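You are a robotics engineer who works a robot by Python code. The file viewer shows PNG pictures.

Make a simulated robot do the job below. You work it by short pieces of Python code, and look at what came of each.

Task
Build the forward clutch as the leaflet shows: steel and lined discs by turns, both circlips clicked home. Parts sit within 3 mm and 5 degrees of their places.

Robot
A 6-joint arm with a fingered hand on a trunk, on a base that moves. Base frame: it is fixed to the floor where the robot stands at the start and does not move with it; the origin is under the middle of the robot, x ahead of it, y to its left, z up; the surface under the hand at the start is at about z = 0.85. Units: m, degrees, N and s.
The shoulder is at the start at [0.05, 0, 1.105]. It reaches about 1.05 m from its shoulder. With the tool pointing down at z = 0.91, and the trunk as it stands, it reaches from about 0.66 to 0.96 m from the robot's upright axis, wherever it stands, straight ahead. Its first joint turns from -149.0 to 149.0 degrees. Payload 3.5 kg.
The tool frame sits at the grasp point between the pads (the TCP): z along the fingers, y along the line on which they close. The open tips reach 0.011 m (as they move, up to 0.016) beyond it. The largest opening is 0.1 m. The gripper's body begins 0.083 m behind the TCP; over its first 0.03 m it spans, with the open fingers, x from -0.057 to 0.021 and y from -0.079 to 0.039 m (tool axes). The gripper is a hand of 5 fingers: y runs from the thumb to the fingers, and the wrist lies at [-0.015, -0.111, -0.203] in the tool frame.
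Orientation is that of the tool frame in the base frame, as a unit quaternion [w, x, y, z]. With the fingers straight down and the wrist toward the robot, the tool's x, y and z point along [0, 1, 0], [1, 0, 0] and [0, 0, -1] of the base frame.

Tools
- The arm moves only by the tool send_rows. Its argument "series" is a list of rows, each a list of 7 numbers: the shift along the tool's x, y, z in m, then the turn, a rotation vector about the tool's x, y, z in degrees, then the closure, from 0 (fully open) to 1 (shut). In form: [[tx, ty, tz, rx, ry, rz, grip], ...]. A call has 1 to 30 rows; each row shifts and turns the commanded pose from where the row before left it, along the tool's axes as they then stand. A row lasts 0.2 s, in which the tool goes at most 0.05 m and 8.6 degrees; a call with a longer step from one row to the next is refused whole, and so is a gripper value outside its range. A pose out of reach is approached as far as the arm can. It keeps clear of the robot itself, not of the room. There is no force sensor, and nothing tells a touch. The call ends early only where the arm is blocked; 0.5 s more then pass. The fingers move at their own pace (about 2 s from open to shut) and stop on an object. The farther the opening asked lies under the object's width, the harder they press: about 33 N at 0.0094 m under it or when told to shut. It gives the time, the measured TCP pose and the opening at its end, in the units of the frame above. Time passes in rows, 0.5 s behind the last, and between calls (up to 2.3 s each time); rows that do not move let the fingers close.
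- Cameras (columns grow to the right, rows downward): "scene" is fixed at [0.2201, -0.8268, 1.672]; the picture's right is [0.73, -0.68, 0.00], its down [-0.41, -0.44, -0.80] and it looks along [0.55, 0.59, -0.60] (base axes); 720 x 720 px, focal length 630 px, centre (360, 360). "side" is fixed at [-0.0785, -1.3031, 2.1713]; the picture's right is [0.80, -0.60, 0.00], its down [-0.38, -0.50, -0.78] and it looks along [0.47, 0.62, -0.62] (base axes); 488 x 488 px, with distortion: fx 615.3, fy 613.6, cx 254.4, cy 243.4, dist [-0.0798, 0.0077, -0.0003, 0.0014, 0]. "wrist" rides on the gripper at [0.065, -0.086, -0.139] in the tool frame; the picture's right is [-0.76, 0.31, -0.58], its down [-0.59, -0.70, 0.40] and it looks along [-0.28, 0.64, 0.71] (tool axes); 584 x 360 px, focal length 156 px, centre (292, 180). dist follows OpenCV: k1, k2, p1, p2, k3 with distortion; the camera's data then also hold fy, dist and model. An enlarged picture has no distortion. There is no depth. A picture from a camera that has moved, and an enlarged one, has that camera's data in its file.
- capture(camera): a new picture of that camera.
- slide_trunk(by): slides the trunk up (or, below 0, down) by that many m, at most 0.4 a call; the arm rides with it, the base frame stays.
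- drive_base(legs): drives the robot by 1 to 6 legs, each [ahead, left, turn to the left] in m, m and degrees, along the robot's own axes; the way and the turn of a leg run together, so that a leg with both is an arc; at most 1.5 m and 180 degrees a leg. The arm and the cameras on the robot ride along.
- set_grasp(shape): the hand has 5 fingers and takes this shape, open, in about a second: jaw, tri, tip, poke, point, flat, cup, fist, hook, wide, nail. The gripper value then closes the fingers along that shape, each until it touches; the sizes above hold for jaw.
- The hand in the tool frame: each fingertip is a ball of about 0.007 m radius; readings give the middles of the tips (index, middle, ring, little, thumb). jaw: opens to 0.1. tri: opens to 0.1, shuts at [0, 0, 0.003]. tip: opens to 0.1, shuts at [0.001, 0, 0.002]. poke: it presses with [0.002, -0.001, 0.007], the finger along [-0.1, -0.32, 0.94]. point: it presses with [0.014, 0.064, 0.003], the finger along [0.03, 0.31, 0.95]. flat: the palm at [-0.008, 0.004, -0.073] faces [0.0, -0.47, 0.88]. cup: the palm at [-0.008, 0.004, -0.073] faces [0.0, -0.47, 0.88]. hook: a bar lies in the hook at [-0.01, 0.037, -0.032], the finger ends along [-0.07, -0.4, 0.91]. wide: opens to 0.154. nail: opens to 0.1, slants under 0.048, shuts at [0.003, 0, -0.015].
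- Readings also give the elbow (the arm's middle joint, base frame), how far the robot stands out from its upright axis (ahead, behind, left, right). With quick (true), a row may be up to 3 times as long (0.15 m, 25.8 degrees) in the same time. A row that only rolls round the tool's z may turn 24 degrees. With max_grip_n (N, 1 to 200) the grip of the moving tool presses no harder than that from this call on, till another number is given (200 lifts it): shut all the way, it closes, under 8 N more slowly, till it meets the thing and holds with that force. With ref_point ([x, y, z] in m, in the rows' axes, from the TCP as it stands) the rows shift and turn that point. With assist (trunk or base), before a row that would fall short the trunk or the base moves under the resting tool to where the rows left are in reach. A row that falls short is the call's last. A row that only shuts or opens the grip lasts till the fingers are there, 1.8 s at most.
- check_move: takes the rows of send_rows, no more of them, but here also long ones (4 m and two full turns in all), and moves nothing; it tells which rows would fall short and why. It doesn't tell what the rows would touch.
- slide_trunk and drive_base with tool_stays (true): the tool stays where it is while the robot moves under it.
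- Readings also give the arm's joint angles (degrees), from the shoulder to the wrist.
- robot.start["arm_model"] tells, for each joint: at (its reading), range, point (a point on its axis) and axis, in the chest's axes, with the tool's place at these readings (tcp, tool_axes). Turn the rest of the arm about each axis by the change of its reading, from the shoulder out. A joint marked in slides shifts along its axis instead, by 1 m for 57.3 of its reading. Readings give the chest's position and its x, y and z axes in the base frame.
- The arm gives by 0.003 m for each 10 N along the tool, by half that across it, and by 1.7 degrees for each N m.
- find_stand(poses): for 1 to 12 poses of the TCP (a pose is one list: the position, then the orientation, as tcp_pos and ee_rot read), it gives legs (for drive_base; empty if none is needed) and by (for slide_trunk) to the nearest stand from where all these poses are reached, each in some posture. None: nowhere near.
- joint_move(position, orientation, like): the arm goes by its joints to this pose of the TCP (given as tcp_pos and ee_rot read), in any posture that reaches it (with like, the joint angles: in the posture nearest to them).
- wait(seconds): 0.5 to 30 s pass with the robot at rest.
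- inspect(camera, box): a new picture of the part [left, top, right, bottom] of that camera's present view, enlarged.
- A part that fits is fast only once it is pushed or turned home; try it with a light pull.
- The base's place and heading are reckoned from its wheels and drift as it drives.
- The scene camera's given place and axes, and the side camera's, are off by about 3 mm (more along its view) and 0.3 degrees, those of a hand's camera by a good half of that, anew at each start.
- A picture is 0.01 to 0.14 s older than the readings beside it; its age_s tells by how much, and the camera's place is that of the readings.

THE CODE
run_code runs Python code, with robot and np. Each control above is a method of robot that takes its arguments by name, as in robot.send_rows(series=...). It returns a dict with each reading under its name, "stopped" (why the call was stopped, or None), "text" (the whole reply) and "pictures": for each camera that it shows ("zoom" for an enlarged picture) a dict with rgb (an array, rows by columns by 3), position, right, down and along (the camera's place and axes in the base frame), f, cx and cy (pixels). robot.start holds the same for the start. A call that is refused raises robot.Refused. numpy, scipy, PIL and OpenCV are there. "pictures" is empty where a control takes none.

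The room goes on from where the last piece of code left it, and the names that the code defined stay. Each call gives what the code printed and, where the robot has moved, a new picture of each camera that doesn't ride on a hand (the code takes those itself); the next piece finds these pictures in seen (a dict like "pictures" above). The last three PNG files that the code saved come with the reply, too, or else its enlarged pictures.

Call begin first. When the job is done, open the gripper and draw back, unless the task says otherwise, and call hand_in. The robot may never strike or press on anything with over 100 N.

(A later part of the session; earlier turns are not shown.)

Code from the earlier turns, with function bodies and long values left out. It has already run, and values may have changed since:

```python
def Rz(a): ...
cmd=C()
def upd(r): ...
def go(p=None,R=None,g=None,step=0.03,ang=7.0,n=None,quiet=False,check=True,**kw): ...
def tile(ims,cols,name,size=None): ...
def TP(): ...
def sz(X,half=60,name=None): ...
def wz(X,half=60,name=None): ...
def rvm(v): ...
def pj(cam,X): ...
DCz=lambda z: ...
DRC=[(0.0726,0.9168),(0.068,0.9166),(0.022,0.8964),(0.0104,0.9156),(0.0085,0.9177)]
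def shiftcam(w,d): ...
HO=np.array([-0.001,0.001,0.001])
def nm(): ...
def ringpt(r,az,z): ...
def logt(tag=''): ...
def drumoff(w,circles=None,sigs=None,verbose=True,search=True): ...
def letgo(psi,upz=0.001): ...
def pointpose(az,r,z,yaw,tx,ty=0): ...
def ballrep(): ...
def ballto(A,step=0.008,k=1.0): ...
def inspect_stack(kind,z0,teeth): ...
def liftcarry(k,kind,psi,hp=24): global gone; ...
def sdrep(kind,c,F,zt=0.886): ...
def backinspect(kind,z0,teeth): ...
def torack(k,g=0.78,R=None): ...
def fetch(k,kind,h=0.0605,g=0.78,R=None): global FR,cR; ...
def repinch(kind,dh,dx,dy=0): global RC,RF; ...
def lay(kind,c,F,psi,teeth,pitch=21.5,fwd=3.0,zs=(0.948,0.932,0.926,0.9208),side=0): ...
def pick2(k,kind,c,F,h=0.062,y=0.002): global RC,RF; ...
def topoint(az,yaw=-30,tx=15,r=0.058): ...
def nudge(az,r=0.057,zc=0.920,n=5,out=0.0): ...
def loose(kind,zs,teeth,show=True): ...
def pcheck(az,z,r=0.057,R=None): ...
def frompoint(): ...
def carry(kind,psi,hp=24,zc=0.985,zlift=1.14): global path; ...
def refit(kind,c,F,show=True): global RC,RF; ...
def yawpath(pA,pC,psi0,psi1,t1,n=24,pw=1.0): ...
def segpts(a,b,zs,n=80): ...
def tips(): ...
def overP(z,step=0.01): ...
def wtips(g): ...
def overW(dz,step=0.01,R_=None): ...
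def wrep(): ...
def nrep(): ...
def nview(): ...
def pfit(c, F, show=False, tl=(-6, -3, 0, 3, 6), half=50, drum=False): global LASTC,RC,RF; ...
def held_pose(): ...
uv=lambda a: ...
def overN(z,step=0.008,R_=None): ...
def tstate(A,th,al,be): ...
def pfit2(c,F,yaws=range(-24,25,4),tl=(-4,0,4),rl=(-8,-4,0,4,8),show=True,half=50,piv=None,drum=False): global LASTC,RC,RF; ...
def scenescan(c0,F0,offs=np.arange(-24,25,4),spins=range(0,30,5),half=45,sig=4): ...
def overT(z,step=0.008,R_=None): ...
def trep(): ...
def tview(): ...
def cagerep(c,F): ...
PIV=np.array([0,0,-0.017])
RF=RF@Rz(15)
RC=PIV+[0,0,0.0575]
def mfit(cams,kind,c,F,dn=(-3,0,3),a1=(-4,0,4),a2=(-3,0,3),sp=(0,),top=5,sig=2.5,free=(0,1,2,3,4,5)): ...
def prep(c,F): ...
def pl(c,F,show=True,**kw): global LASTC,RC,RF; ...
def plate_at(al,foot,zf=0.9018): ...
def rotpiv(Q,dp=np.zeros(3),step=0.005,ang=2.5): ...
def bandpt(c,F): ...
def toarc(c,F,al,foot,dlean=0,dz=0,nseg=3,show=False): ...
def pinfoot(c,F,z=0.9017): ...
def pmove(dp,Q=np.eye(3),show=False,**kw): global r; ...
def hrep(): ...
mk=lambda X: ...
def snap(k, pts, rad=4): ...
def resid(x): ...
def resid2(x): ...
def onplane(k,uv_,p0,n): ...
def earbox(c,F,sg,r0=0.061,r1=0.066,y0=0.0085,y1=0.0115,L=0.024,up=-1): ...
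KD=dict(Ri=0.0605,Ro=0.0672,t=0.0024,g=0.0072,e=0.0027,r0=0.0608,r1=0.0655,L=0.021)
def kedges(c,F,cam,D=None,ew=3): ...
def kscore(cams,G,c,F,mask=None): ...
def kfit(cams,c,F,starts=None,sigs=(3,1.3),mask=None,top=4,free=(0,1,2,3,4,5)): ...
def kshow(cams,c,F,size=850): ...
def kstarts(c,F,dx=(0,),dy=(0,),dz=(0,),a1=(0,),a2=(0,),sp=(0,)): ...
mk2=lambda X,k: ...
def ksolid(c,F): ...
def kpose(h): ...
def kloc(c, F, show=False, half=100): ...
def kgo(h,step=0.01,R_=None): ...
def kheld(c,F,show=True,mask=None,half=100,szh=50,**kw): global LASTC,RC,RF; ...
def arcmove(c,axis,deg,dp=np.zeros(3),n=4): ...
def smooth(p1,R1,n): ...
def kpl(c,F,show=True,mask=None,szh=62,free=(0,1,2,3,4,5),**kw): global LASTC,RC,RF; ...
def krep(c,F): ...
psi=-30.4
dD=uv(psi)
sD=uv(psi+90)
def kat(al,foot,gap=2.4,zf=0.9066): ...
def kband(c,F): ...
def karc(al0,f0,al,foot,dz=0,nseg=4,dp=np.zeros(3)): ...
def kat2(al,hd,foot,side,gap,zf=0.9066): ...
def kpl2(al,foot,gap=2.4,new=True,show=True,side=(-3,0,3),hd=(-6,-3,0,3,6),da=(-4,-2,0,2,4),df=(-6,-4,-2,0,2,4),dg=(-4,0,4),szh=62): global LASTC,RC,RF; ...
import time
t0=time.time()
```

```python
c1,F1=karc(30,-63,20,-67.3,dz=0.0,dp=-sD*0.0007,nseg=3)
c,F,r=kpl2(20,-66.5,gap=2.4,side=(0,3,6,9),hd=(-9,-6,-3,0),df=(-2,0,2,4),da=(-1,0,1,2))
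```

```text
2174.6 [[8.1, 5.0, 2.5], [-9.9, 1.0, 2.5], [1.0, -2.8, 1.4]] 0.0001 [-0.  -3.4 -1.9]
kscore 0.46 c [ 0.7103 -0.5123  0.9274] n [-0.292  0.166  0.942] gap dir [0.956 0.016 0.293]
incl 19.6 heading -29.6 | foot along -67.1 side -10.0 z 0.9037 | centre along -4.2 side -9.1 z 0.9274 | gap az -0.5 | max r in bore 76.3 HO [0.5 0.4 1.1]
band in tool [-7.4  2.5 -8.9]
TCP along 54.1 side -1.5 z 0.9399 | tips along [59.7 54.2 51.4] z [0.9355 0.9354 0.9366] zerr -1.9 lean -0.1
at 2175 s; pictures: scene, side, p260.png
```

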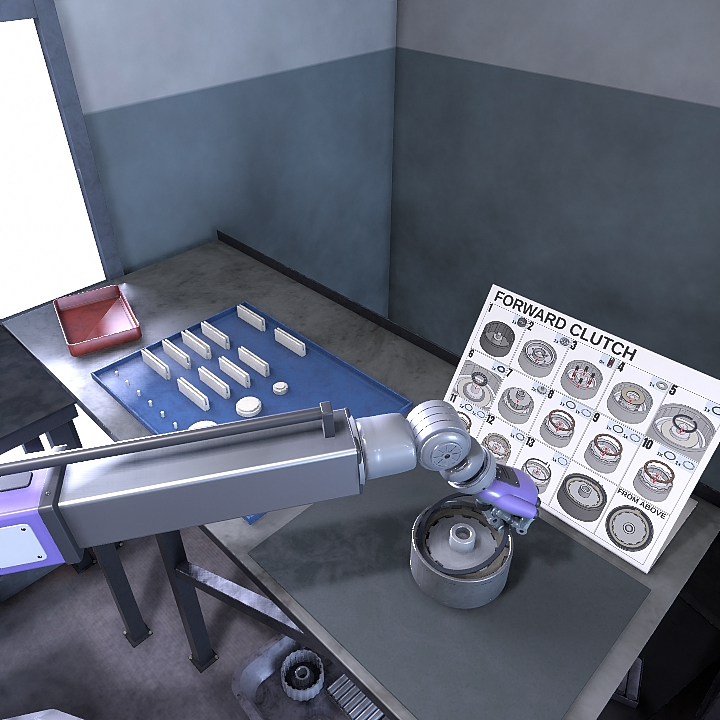

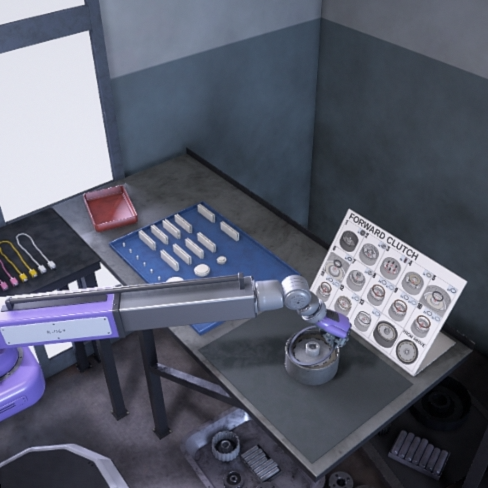

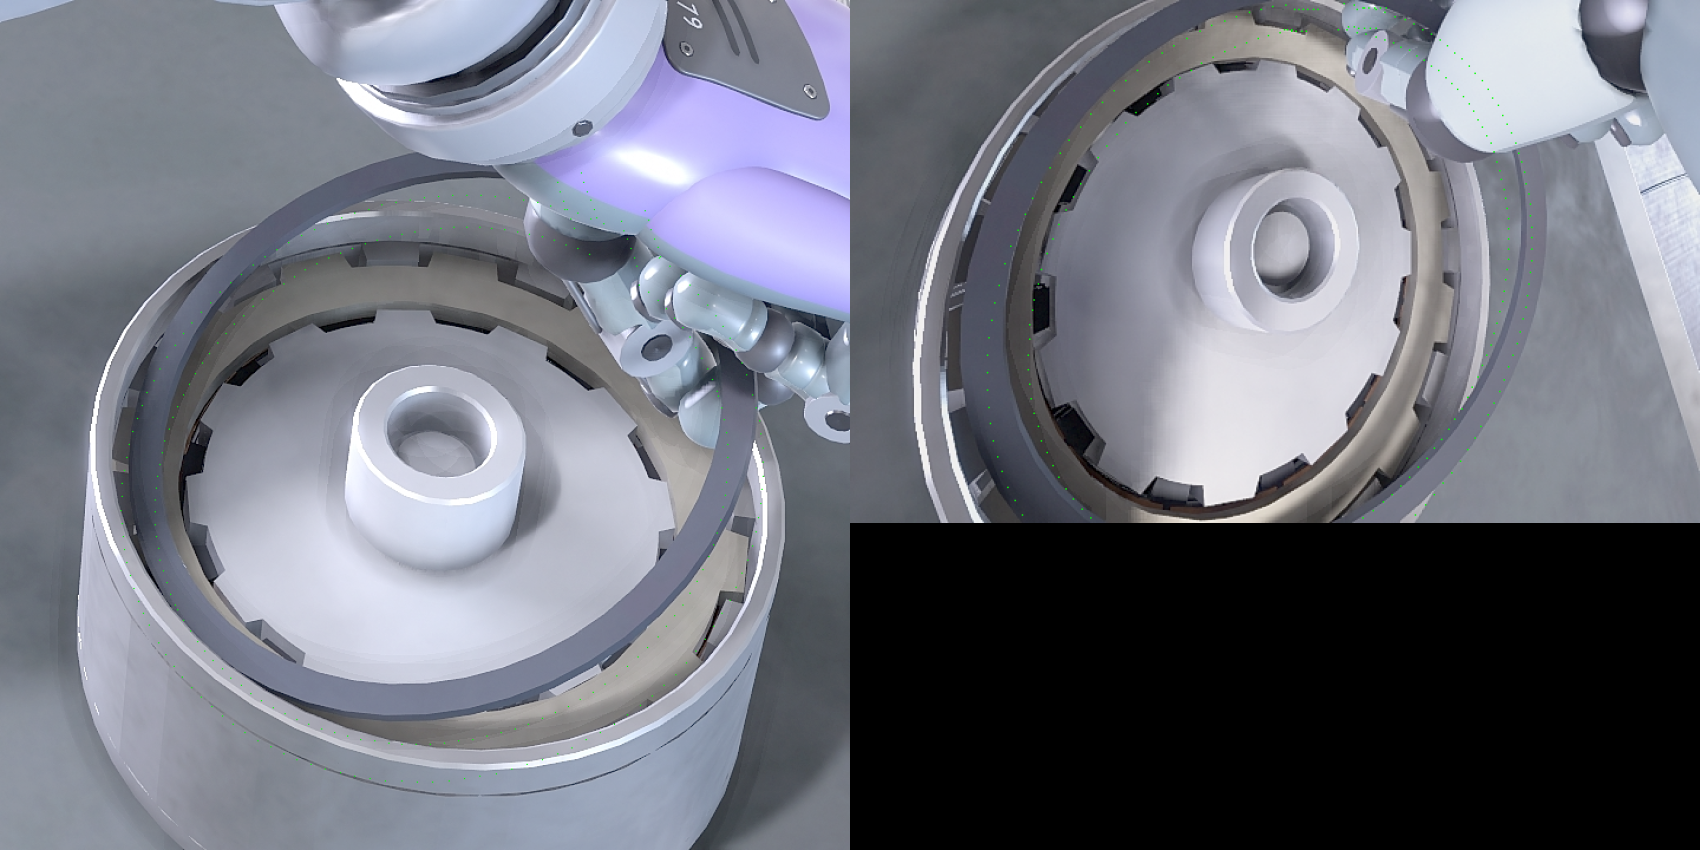

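```python
LASTC=[LASTC[0],drumoff(wz(DCz(0.925)+dD*0.015+sD*0.008-HO,135),DRC[:2],verbose=True)]
c,F,r=kpl2(23,-63.5,gap=2.4,new=False,side=(0,3,6,9),hd=(-9,-6,-3,0),df=(-1.5,0,1.5),da=(-3,-1.5,0,1.5,3),dg=(-2,2))
```

```text
HO [-0.1  0.5  1.1] score 0.530
kscore 0.62 c [ 0.7153 -0.5068  0.9356] n [-0.321  0.238  0.917] gap dir [0.944 0.007 0.329]
incl 23.6 heading -36.6 | foot along -63.4 side 4.8 z 0.9077 | centre along -2.6 side -1.8 z 0.9356 | gap az -1.9 | max r in bore 67.7 HO [-0.1  0.5  1.1]
band in tool [  0.2   2.4 -21.1]
TCP along 53.5 side -1.7 z 0.9399 | tips along [59.2 53.7 50.8] z [0.9354 0.9354 0.9365] zerr -1.9 lean -0.1
at 2175 s; pictures: p261.png
```

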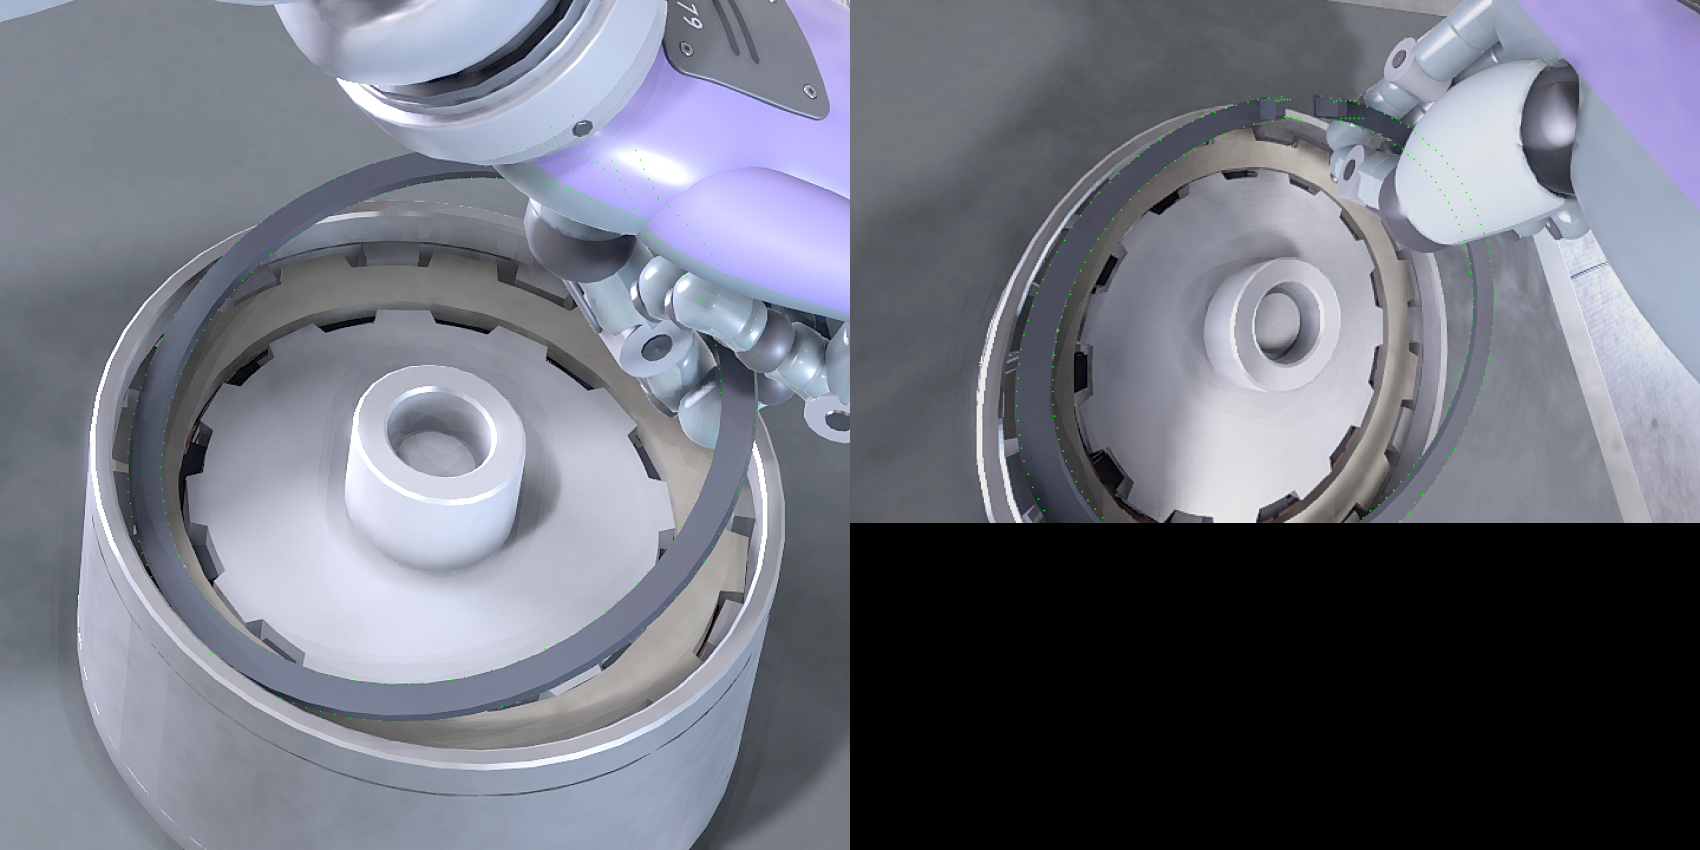

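```python
a=sz(ringpt(0.064,60,0.908),22); w=shiftcam(wz(ringpt(0.062,145,0.908)-HO,55),HO); w2=shiftcam(wz(ringpt(0.062,-60,0.908)-HO,36),HO); a2=sz(ringpt(0.064,140,0.908),22)
ims=[]
for k in (a,a2,w,w2):
    im=np.clip(255*(k['rgb']/255.)**0.7,0,255).astype(np.uint8)
    for (r_,z_,col) in ((0.0635,0.907,(0,255,0)),(0.0635,0.910,(255,0,0)),(0.0626,0.9066,(0,0,255)),(0.0524,0.9066,(0,0,255))):
        for u in pj(k,np.array([ringpt(r_,az,z_) for az in np.arange(0,360,1.)])).round().astype(int):
            if 0<=u[0]<im.shape[1]-1 and 0<=u[1]<im.shape[0]-1: im[u[1]:u[1]+2,u[0]:u[0]+2]=col
    ims.append(im)
tile(ims,2,nm(),size=800)
```

```text
at 2175 s; pictures: p262.png
```

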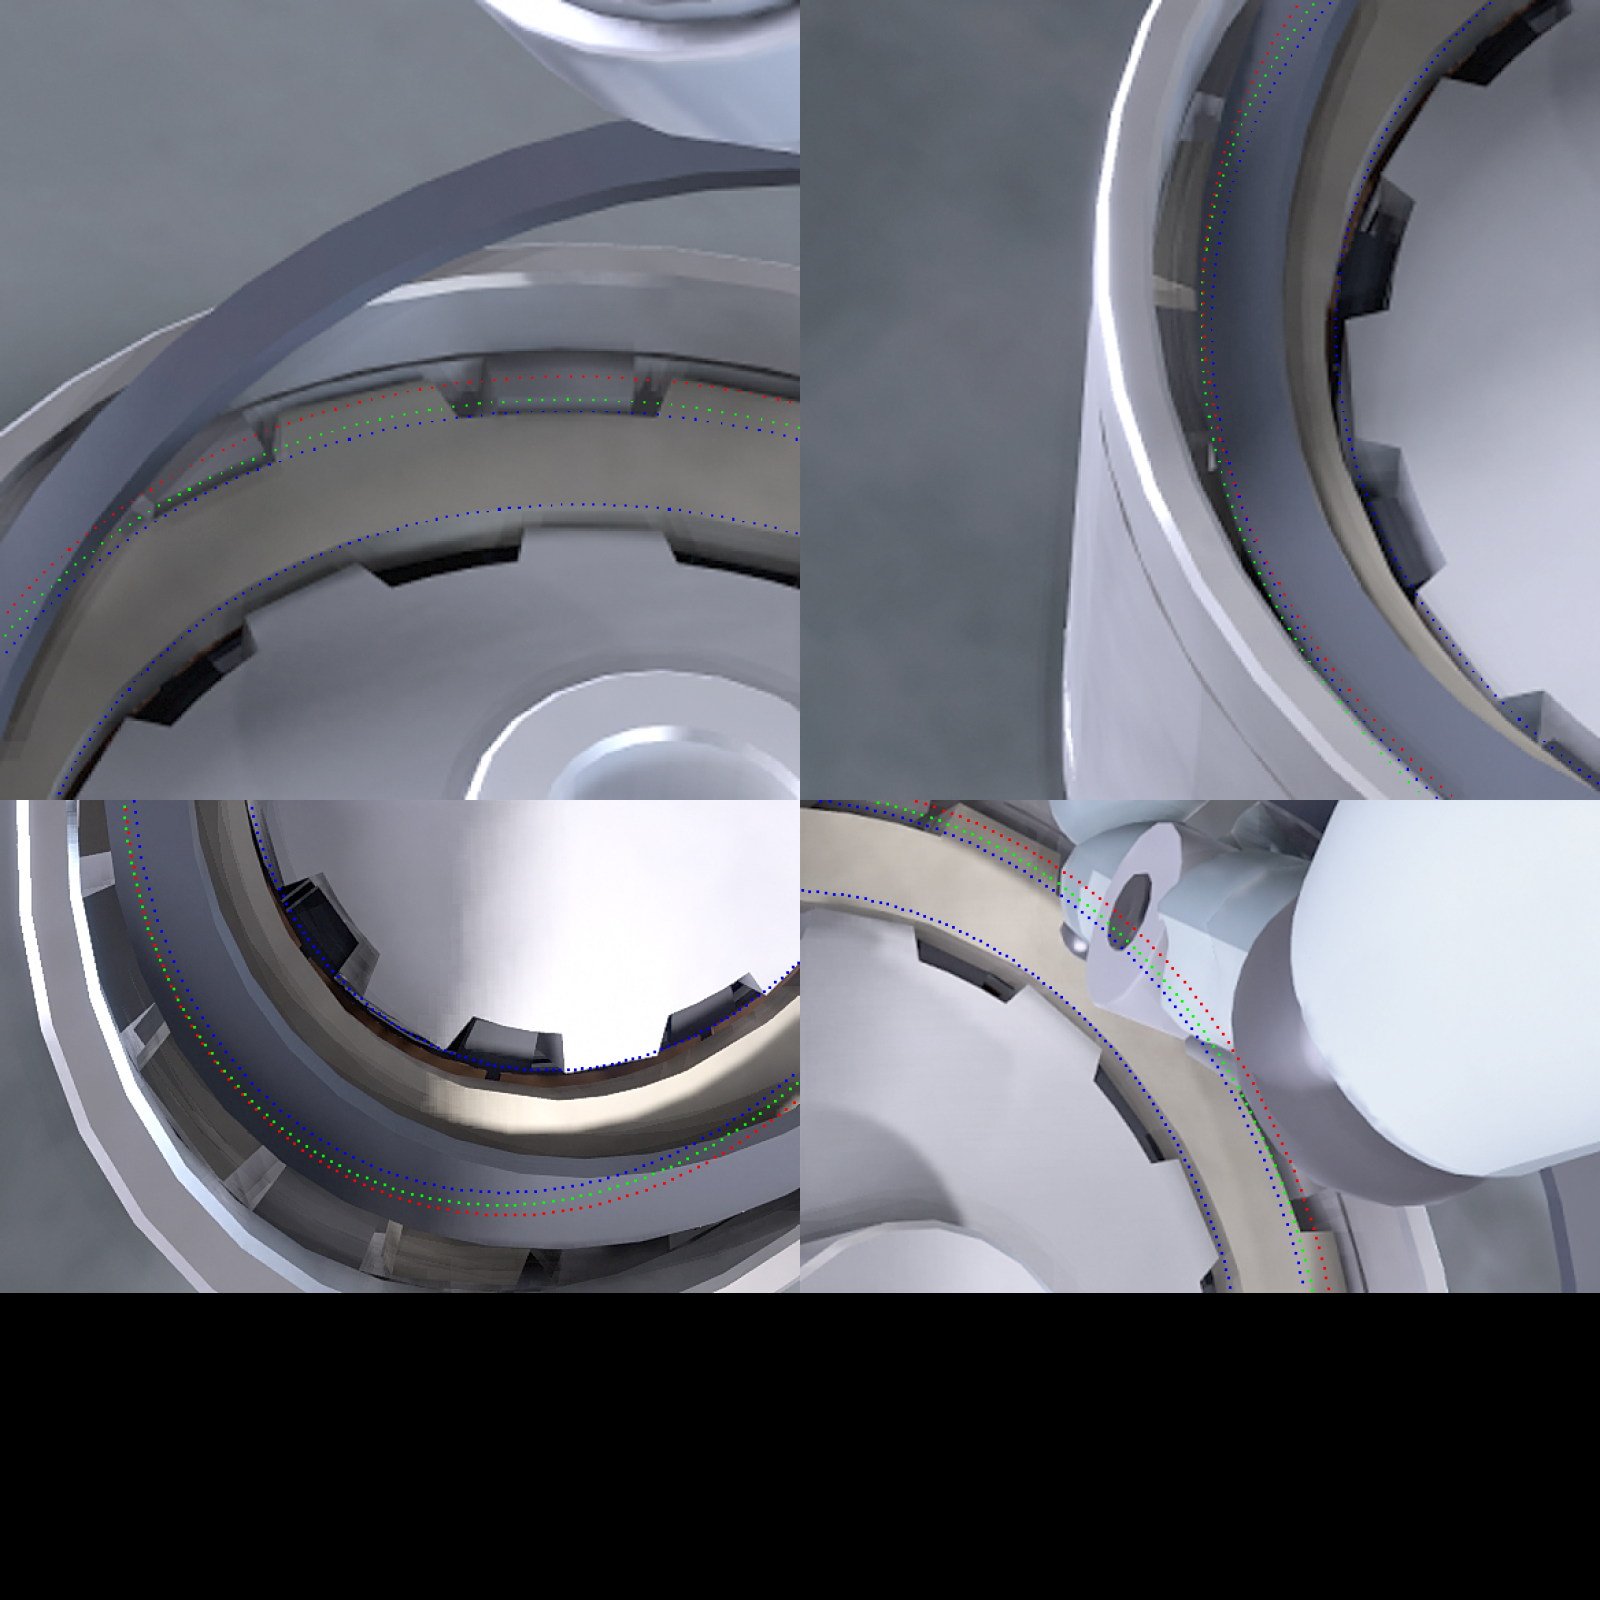

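```python
def kpl3(al,foot,gap=2.,side=(0,3,6,9),hd=(-9,-6,-3,0),df=(-3,-1.5,0,1.5),da=(-3,-1.5,0,1.5,3),dg=(-2,2),**kw):
    global LASTC
    LASTC=[sz(kat(al,foot)[0],62),drumoff(wz(DCz(0.925)+dD*0.012+sD*0.006-HO,140),DRC[:2],verbose=False)]
    return kpl2(al,foot,gap,new=False,side=side,hd=hd,df=df,da=da,dg=dg,**kw)
go(cmd.p+sD*0.003,step=0.001,quiet=True); logt()
c,F,r=kpl3(22,-64.5)
```

```text
2175.4 [[8.1, 5.0, 2.5], [-9.9, 1.0, 2.5], [1.0, -2.8, 1.4]] 0.0001 [ 0.7 -3.1 -1.6]
kscore 0.65 c [ 0.7168 -0.5056  0.9343] n [-0.326  0.231  0.917] gap dir [0.945 0.042 0.325]
incl 23.5 heading -35.4 | foot along -62.9 side 5.3 z 0.9063 | centre along -2.0 side -0.0 z 0.9343 | gap az 0.1 | max r in bore 66.4 HO [ 0.1 -0.1 -0.9]
band in tool [ -0.9   2.4 -21.6]
TCP along 54.2 side 1.2 z 0.9381 | tips along [59.9 54.4 51.5] z [0.9336 0.9336 0.9347] zerr -1.6 lean -0.1
at 2175 s; pictures: scene, side, p263.png
```

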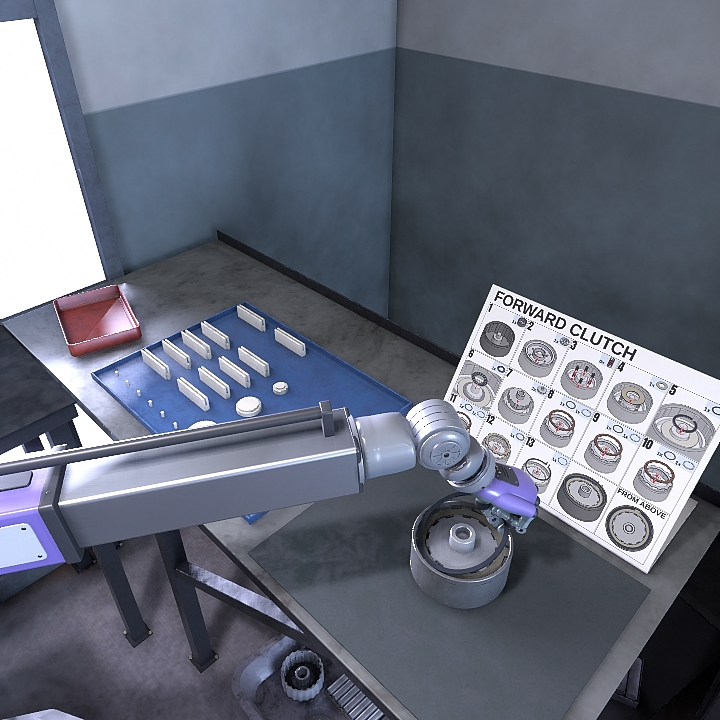

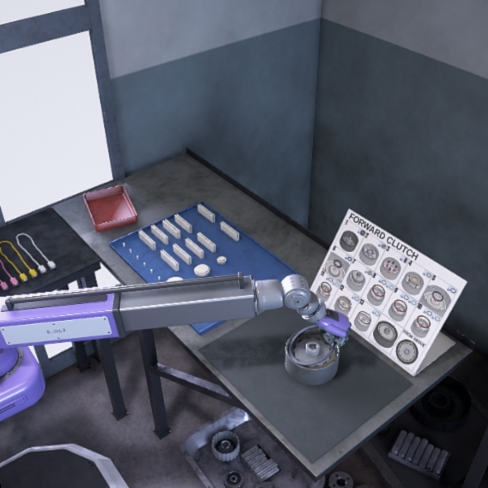

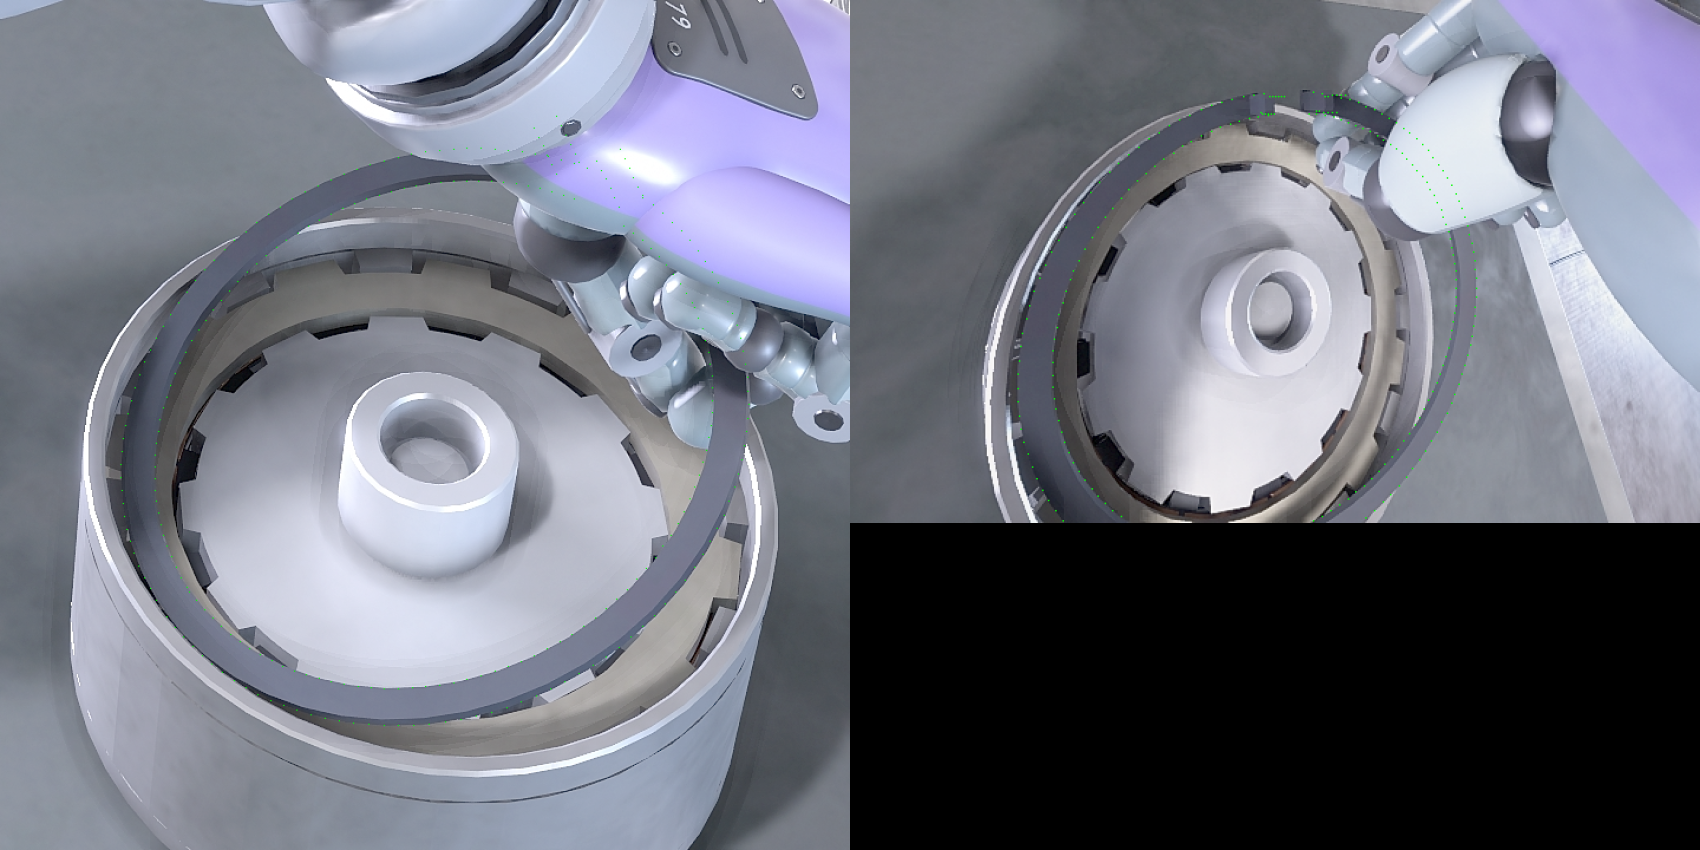

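```python
karc(20,-67.3,30,-63,nseg=2); karc(30,-63,48.3,-56.6,nseg=4); karc(48.3,-56.6,72.7,-54.2,nseg=5); karc(72.7,-54.2,90,-54.2,nseg=4,dz=0.003)
go(cmd.p+[0,0,0.006],step=0.0015,quiet=True); go(cmd.p+[0,0,0.016],step=0.003,quiet=True); upd(robot.wait(seconds=1.5)); logt()
p,R=TP(); RC=np.array([-0.004,0.0024,0.0535]); RF=Rz(0)@R.T@kat(90.5,-54)[1]
c,F,r=kpl(*held_pose(),dx=(-3,0,3),dy=(-3,0,3),sp=(-6,-3,0,3,6),a1=(-4,0,4),a2=(-3,0,3)); print(RC*1000,RF[:,2]); hrep()
```

```text
2177.0 [[8.1, 5.0, 2.5], [-9.9, 1.0, 2.5], [1.0, -2.8, 1.4]] 0.0001 [-0.7 -2.6 -1.6]
 2179.7 [[8.1, 5.0, 2.5], [-7.9, 2.3, 2.4], [1.0, -2.8, 1.4]] 0.0001 [ 0.3 -2.8 -2.1]
 2183.1 [[8.1, 5.0, 2.5], [-8.6, 0.8, 2.9], [1.2, -1.5, 2.7]] 0.0001 [-0.6 -2.5 -1.9]
 2185.9 [[8.1, 5.0, 2.5], [-8.6, 0.8, 2.9], [0.6, -3.3, 2.5]] 0.0001 [ 0.4 -1.9 -2.1]
 2190.2 [[8.1, 5.0, 2.5], [-8.6, 0.8, 2.9], [0.6, -3.3, 2.5]] 0.0001 [-0.5 -2.9 -1.4]
kscore 0.75 c [ 0.6703 -0.4793  0.9956] n [-0.866  0.5   -0.003] gap dir [0.282 0.492 0.823]
incl 90.2 heading -30.0 | foot along -54.0 side -0.9 z 0.9284 | centre along -55.4 side -0.9 z 0.9956 | gap az 4.5 | max r in bore 0.0 HO [-0.2 -0.9 -0.3]
[-1.0904  1.6781 53.3211] [-0.0908 -0.9959  0.0037]
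TCP along -57.0 side 0.2 z 1.0489 | tips along [-51.3 -56.9 -60.2] z [1.0444 1.044  1.0444] zerr -1.4 lean -0.0
at 2190 s; pictures: scene, side, p264.png
```

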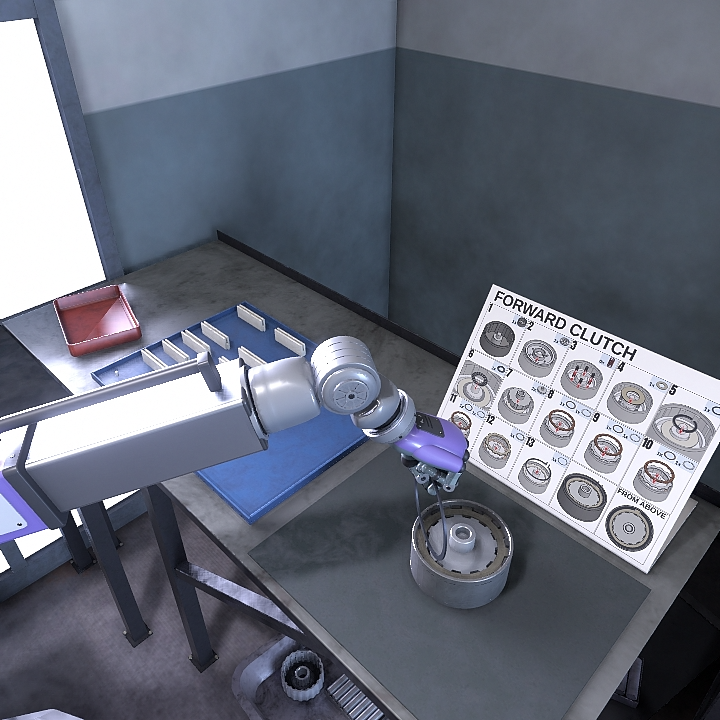

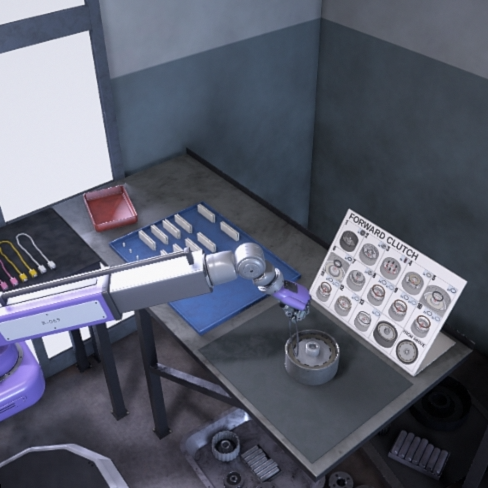

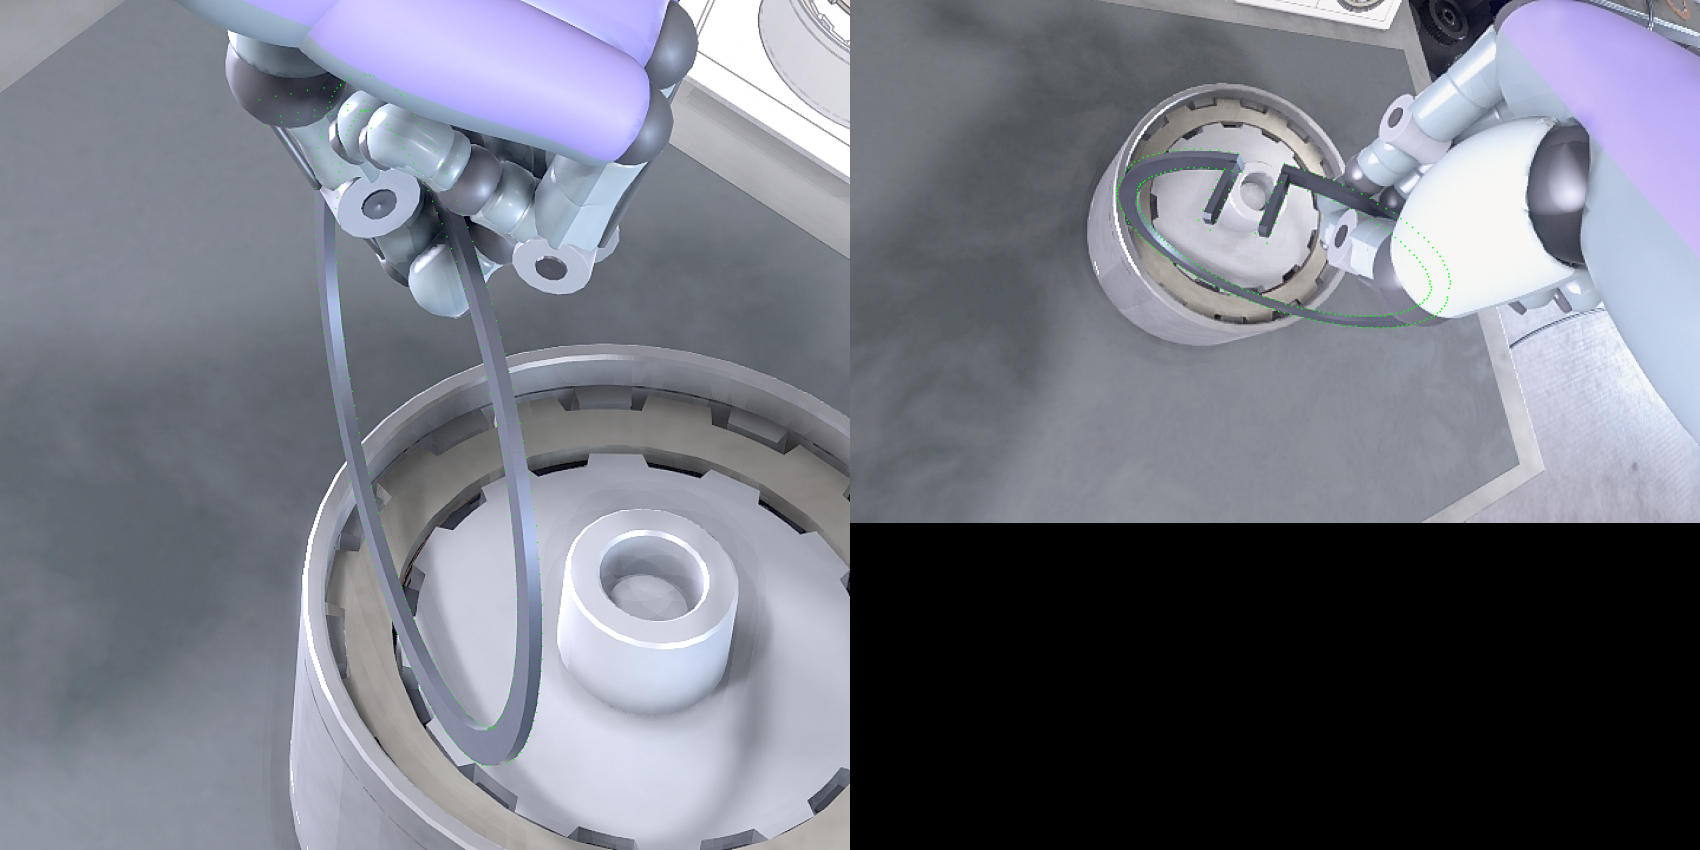

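```python
b=r[2]+DCz(0); psi=-32.; dD=uv(psi); sD=uv(psi+90)
Q=Rz(-2.0); p,R=TP(); piv=p+HO+R@PIV; b2=piv+Q@(b-piv); tgt=DCz(0.921)-dD*0.0708
rotpiv(Q,(tgt-b2)*[1,1,0],step=0.002,ang=1.0); go(cmd.p+[0,0,(tgt-b2)[2]],step=0.002,quiet=True); upd(robot.wait(seconds=1.5)); logt()
c,F,r=kpl(*held_pose(),dx=(-2,0,2),dy=(-2,0,2),sp=(-3,0,3),a1=(-3,0,3),a2=(-2,0,2)); print(RC*1000,RF[:,2]); hrep()
```

```text
2194.9 [[8.1, 5.0, 2.5], [-8.6, 0.8, 2.9], [0.6, -3.3, 2.5]] 0.0001 [-0.5 -0.6  0.4]
kscore 0.78 c [ 0.657  -0.4674  0.9889] n [-0.851  0.525 -0.015] gap dir [0.284 0.485 0.827]
incl 90.8 heading -31.6 | foot along -70.7 side 0.7 z 0.9217 | centre along -72.9 side 0.7 z 0.9889 | gap az 2.5 | max r in bore 0.0 HO [-1.2 -0.1  0.1]
[-1.1963  2.9672 53.9098] [-0.0935 -0.9955  0.0165]
TCP along -75.7 side 2.1 z 1.0428 | tips along [-70.  -75.6 -78.9] z [1.0383 1.0379 1.0383] zerr 0.4 lean -0.1
at 2195 s; pictures: scene, side, p265.png
```

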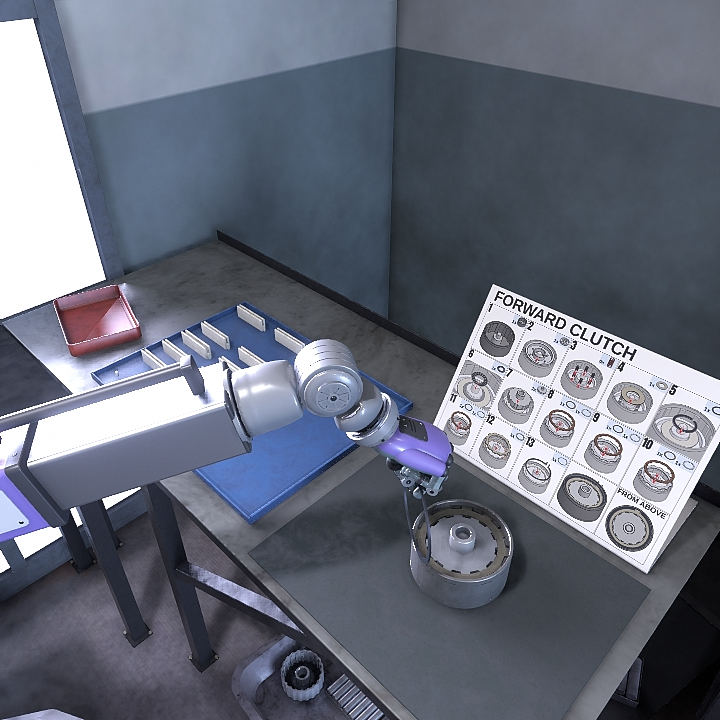

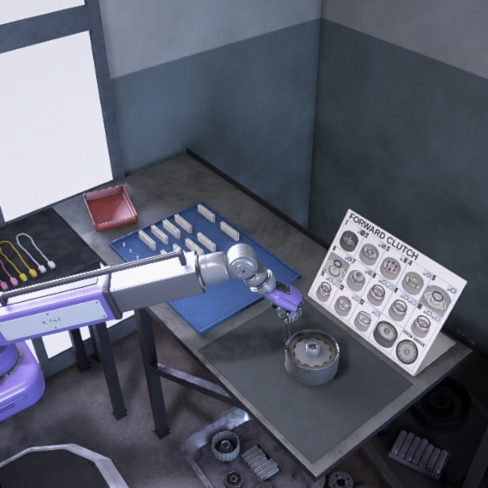

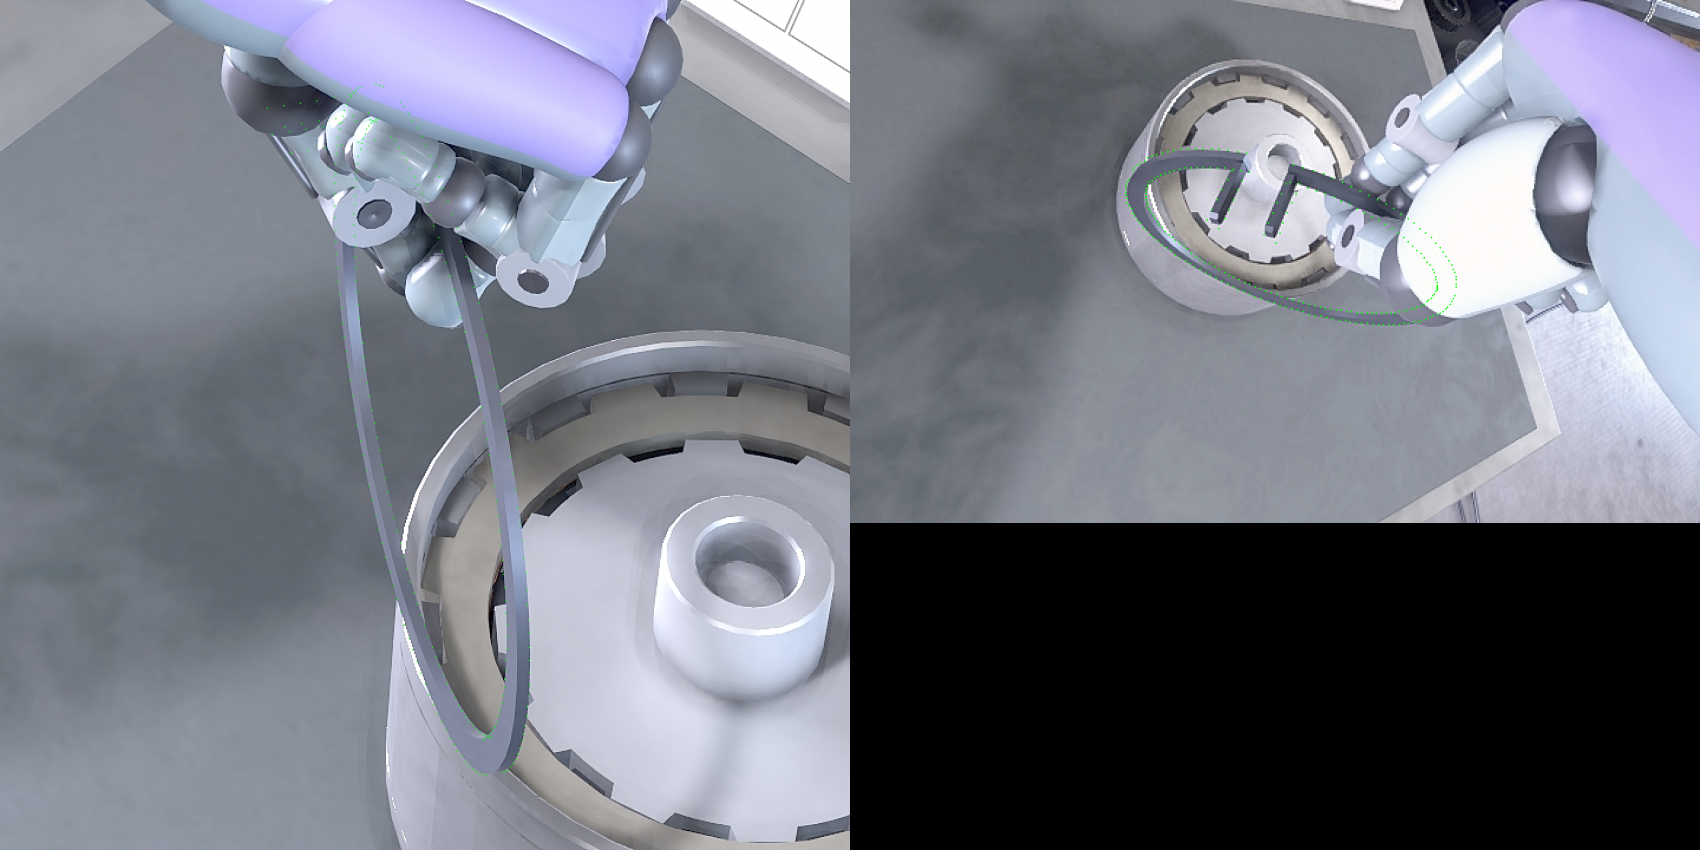

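```python
def kpl4(al,foot,zf,gap=2.,side=(-3,0,3,6),hd=(-6,-3,0,3),df=(-3,-1.5,0,1.5,3),da=(-3,-1.5,0,1.5,3),dg=(-2,2),new=True,show=True,half=125):
    global RC,RF,LASTC
    c=kat2(al,0,foot,0,gap,zf)[0]
    if new: LASTC=[sz(c,62),drumoff(wz(c-HO+[0,0,-0.003]+dD*0.008+sD*0.004,half),DRC[:2],verbose=False)]
    S=[kat2(al+a,h,foot+f,s,gap+g,zf) for a in da for h in hd for f in df for s in side for g in dg]
    c,F=kfit(LASTC,*S[0],starts=S,top=5); p,R=TP(); RC=R.T@(c-p-HO); RF=R.T@F; r=krep(c,F); print('band in tool',(R.T@(kband(c,F)-p-HO)*1000).round(1)); hrep()
    if show: kshow(LASTC,c,F)
    return c,F,r
go(cmd.p+[0,0,-0.0068],step=0.0015,quiet=True); logt()
karc(90.8,-70.7,70,-71.0,dz=-0.001)
c,F,r=kpl4(71,-71,0.917)
```

```text
2196.3 [[8.1, 5.0, 2.5], [-8.6, 0.8, 2.9], [0.6, -3.3, 2.5]] 0.0001 [-1.4 -1.4 -1.1]
 2199.1 [[8.1, 5.0, 2.5], [-8.6, 0.8, 2.9], [0.6, -3.3, 2.5]] 0.0001 [-1.  -1.6 -2.2]
kscore 0.77 c [ 0.6724 -0.4832  0.9771] n [-0.772  0.525  0.359] gap dir [0.587 0.371 0.719]
incl 68.9 heading -34.2 | foot along -74.5 side -3.7 z 0.9139 | centre along -51.5 side -4.6 z 0.9771 | gap az 5.3 | max r in bore 79.3 HO [-1.6  0.2 -0.7]
band in tool [ -6.1   1.7 -11.1]
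TCP along -29.7 side 1.7 z 1.0255 | tips along [-24.  -29.6 -32.9] z [1.021  1.0206 1.021 ] zerr -2.2 lean -0.1
at 2199 s; pictures: scene, side, p266.png
```

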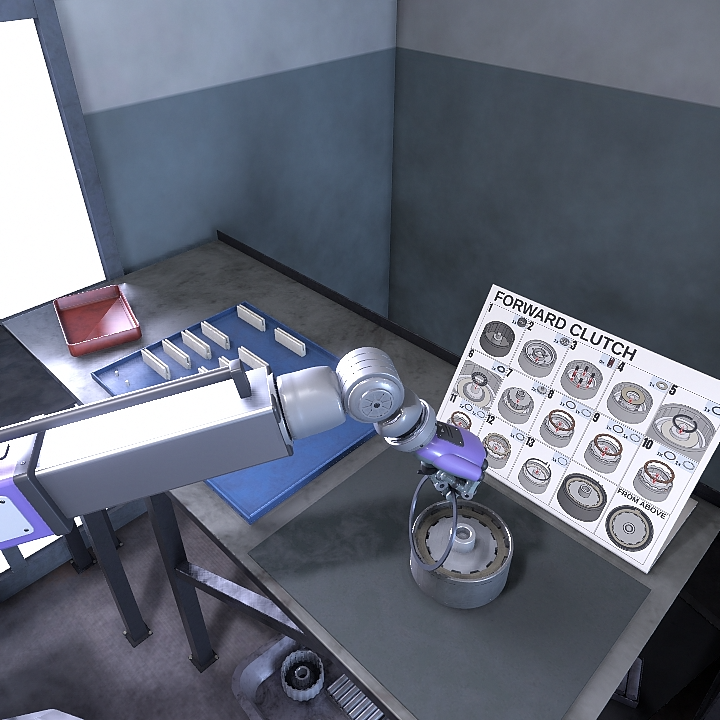

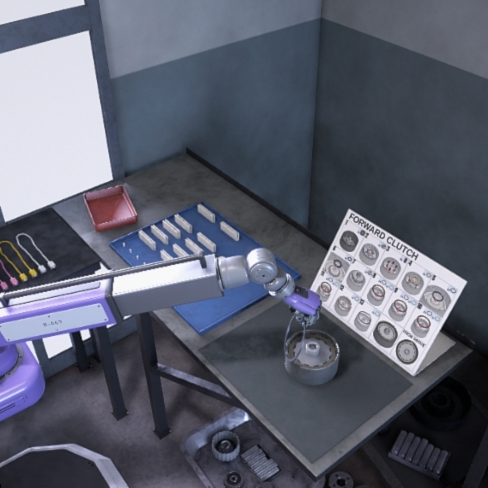

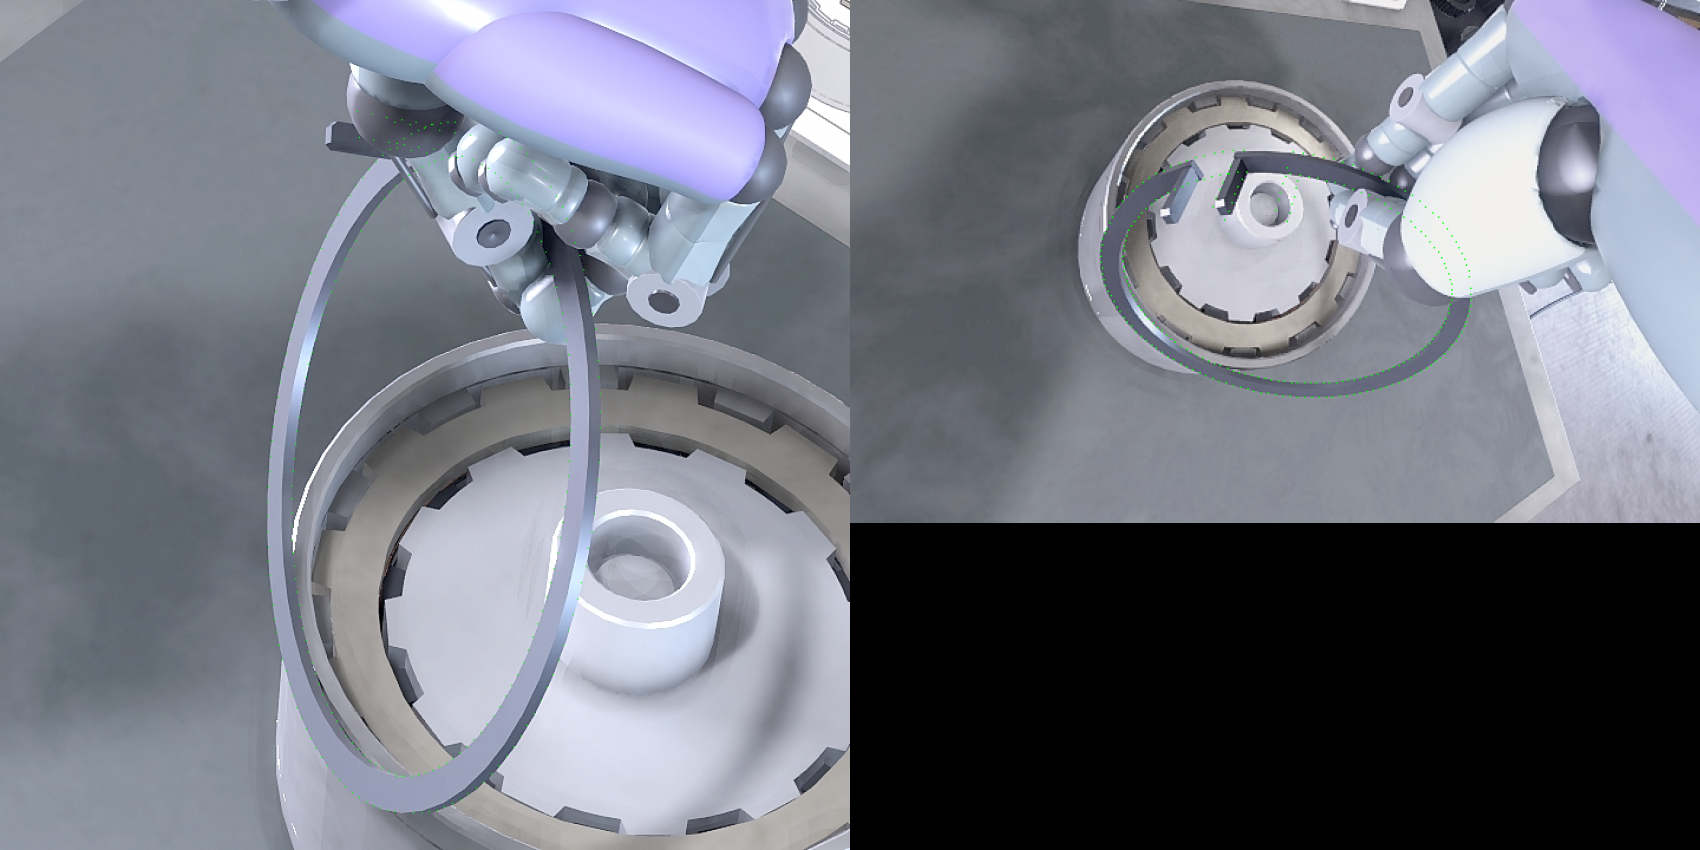

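```python
c,F=kfit(LASTC,c,F,starts=kstarts(c,F,sp=(8,11,14,17,20)),top=3); r=krep(c,F); kshow(LASTC,c,F)
```

```text
kscore 0.81 c [ 0.6726 -0.4831  0.9768] n [-0.771  0.526  0.36 ] gap dir [0.629 0.542 0.557]
incl 68.9 heading -34.3 | foot along -74.5 side -3.5 z 0.9137 | centre along -51.4 side -4.4 z 0.9768 | gap az 19.0 | max r in bore 79.2 HO [-1.6  0.2 -0.7]
at 2199 s; pictures: p267.png
```

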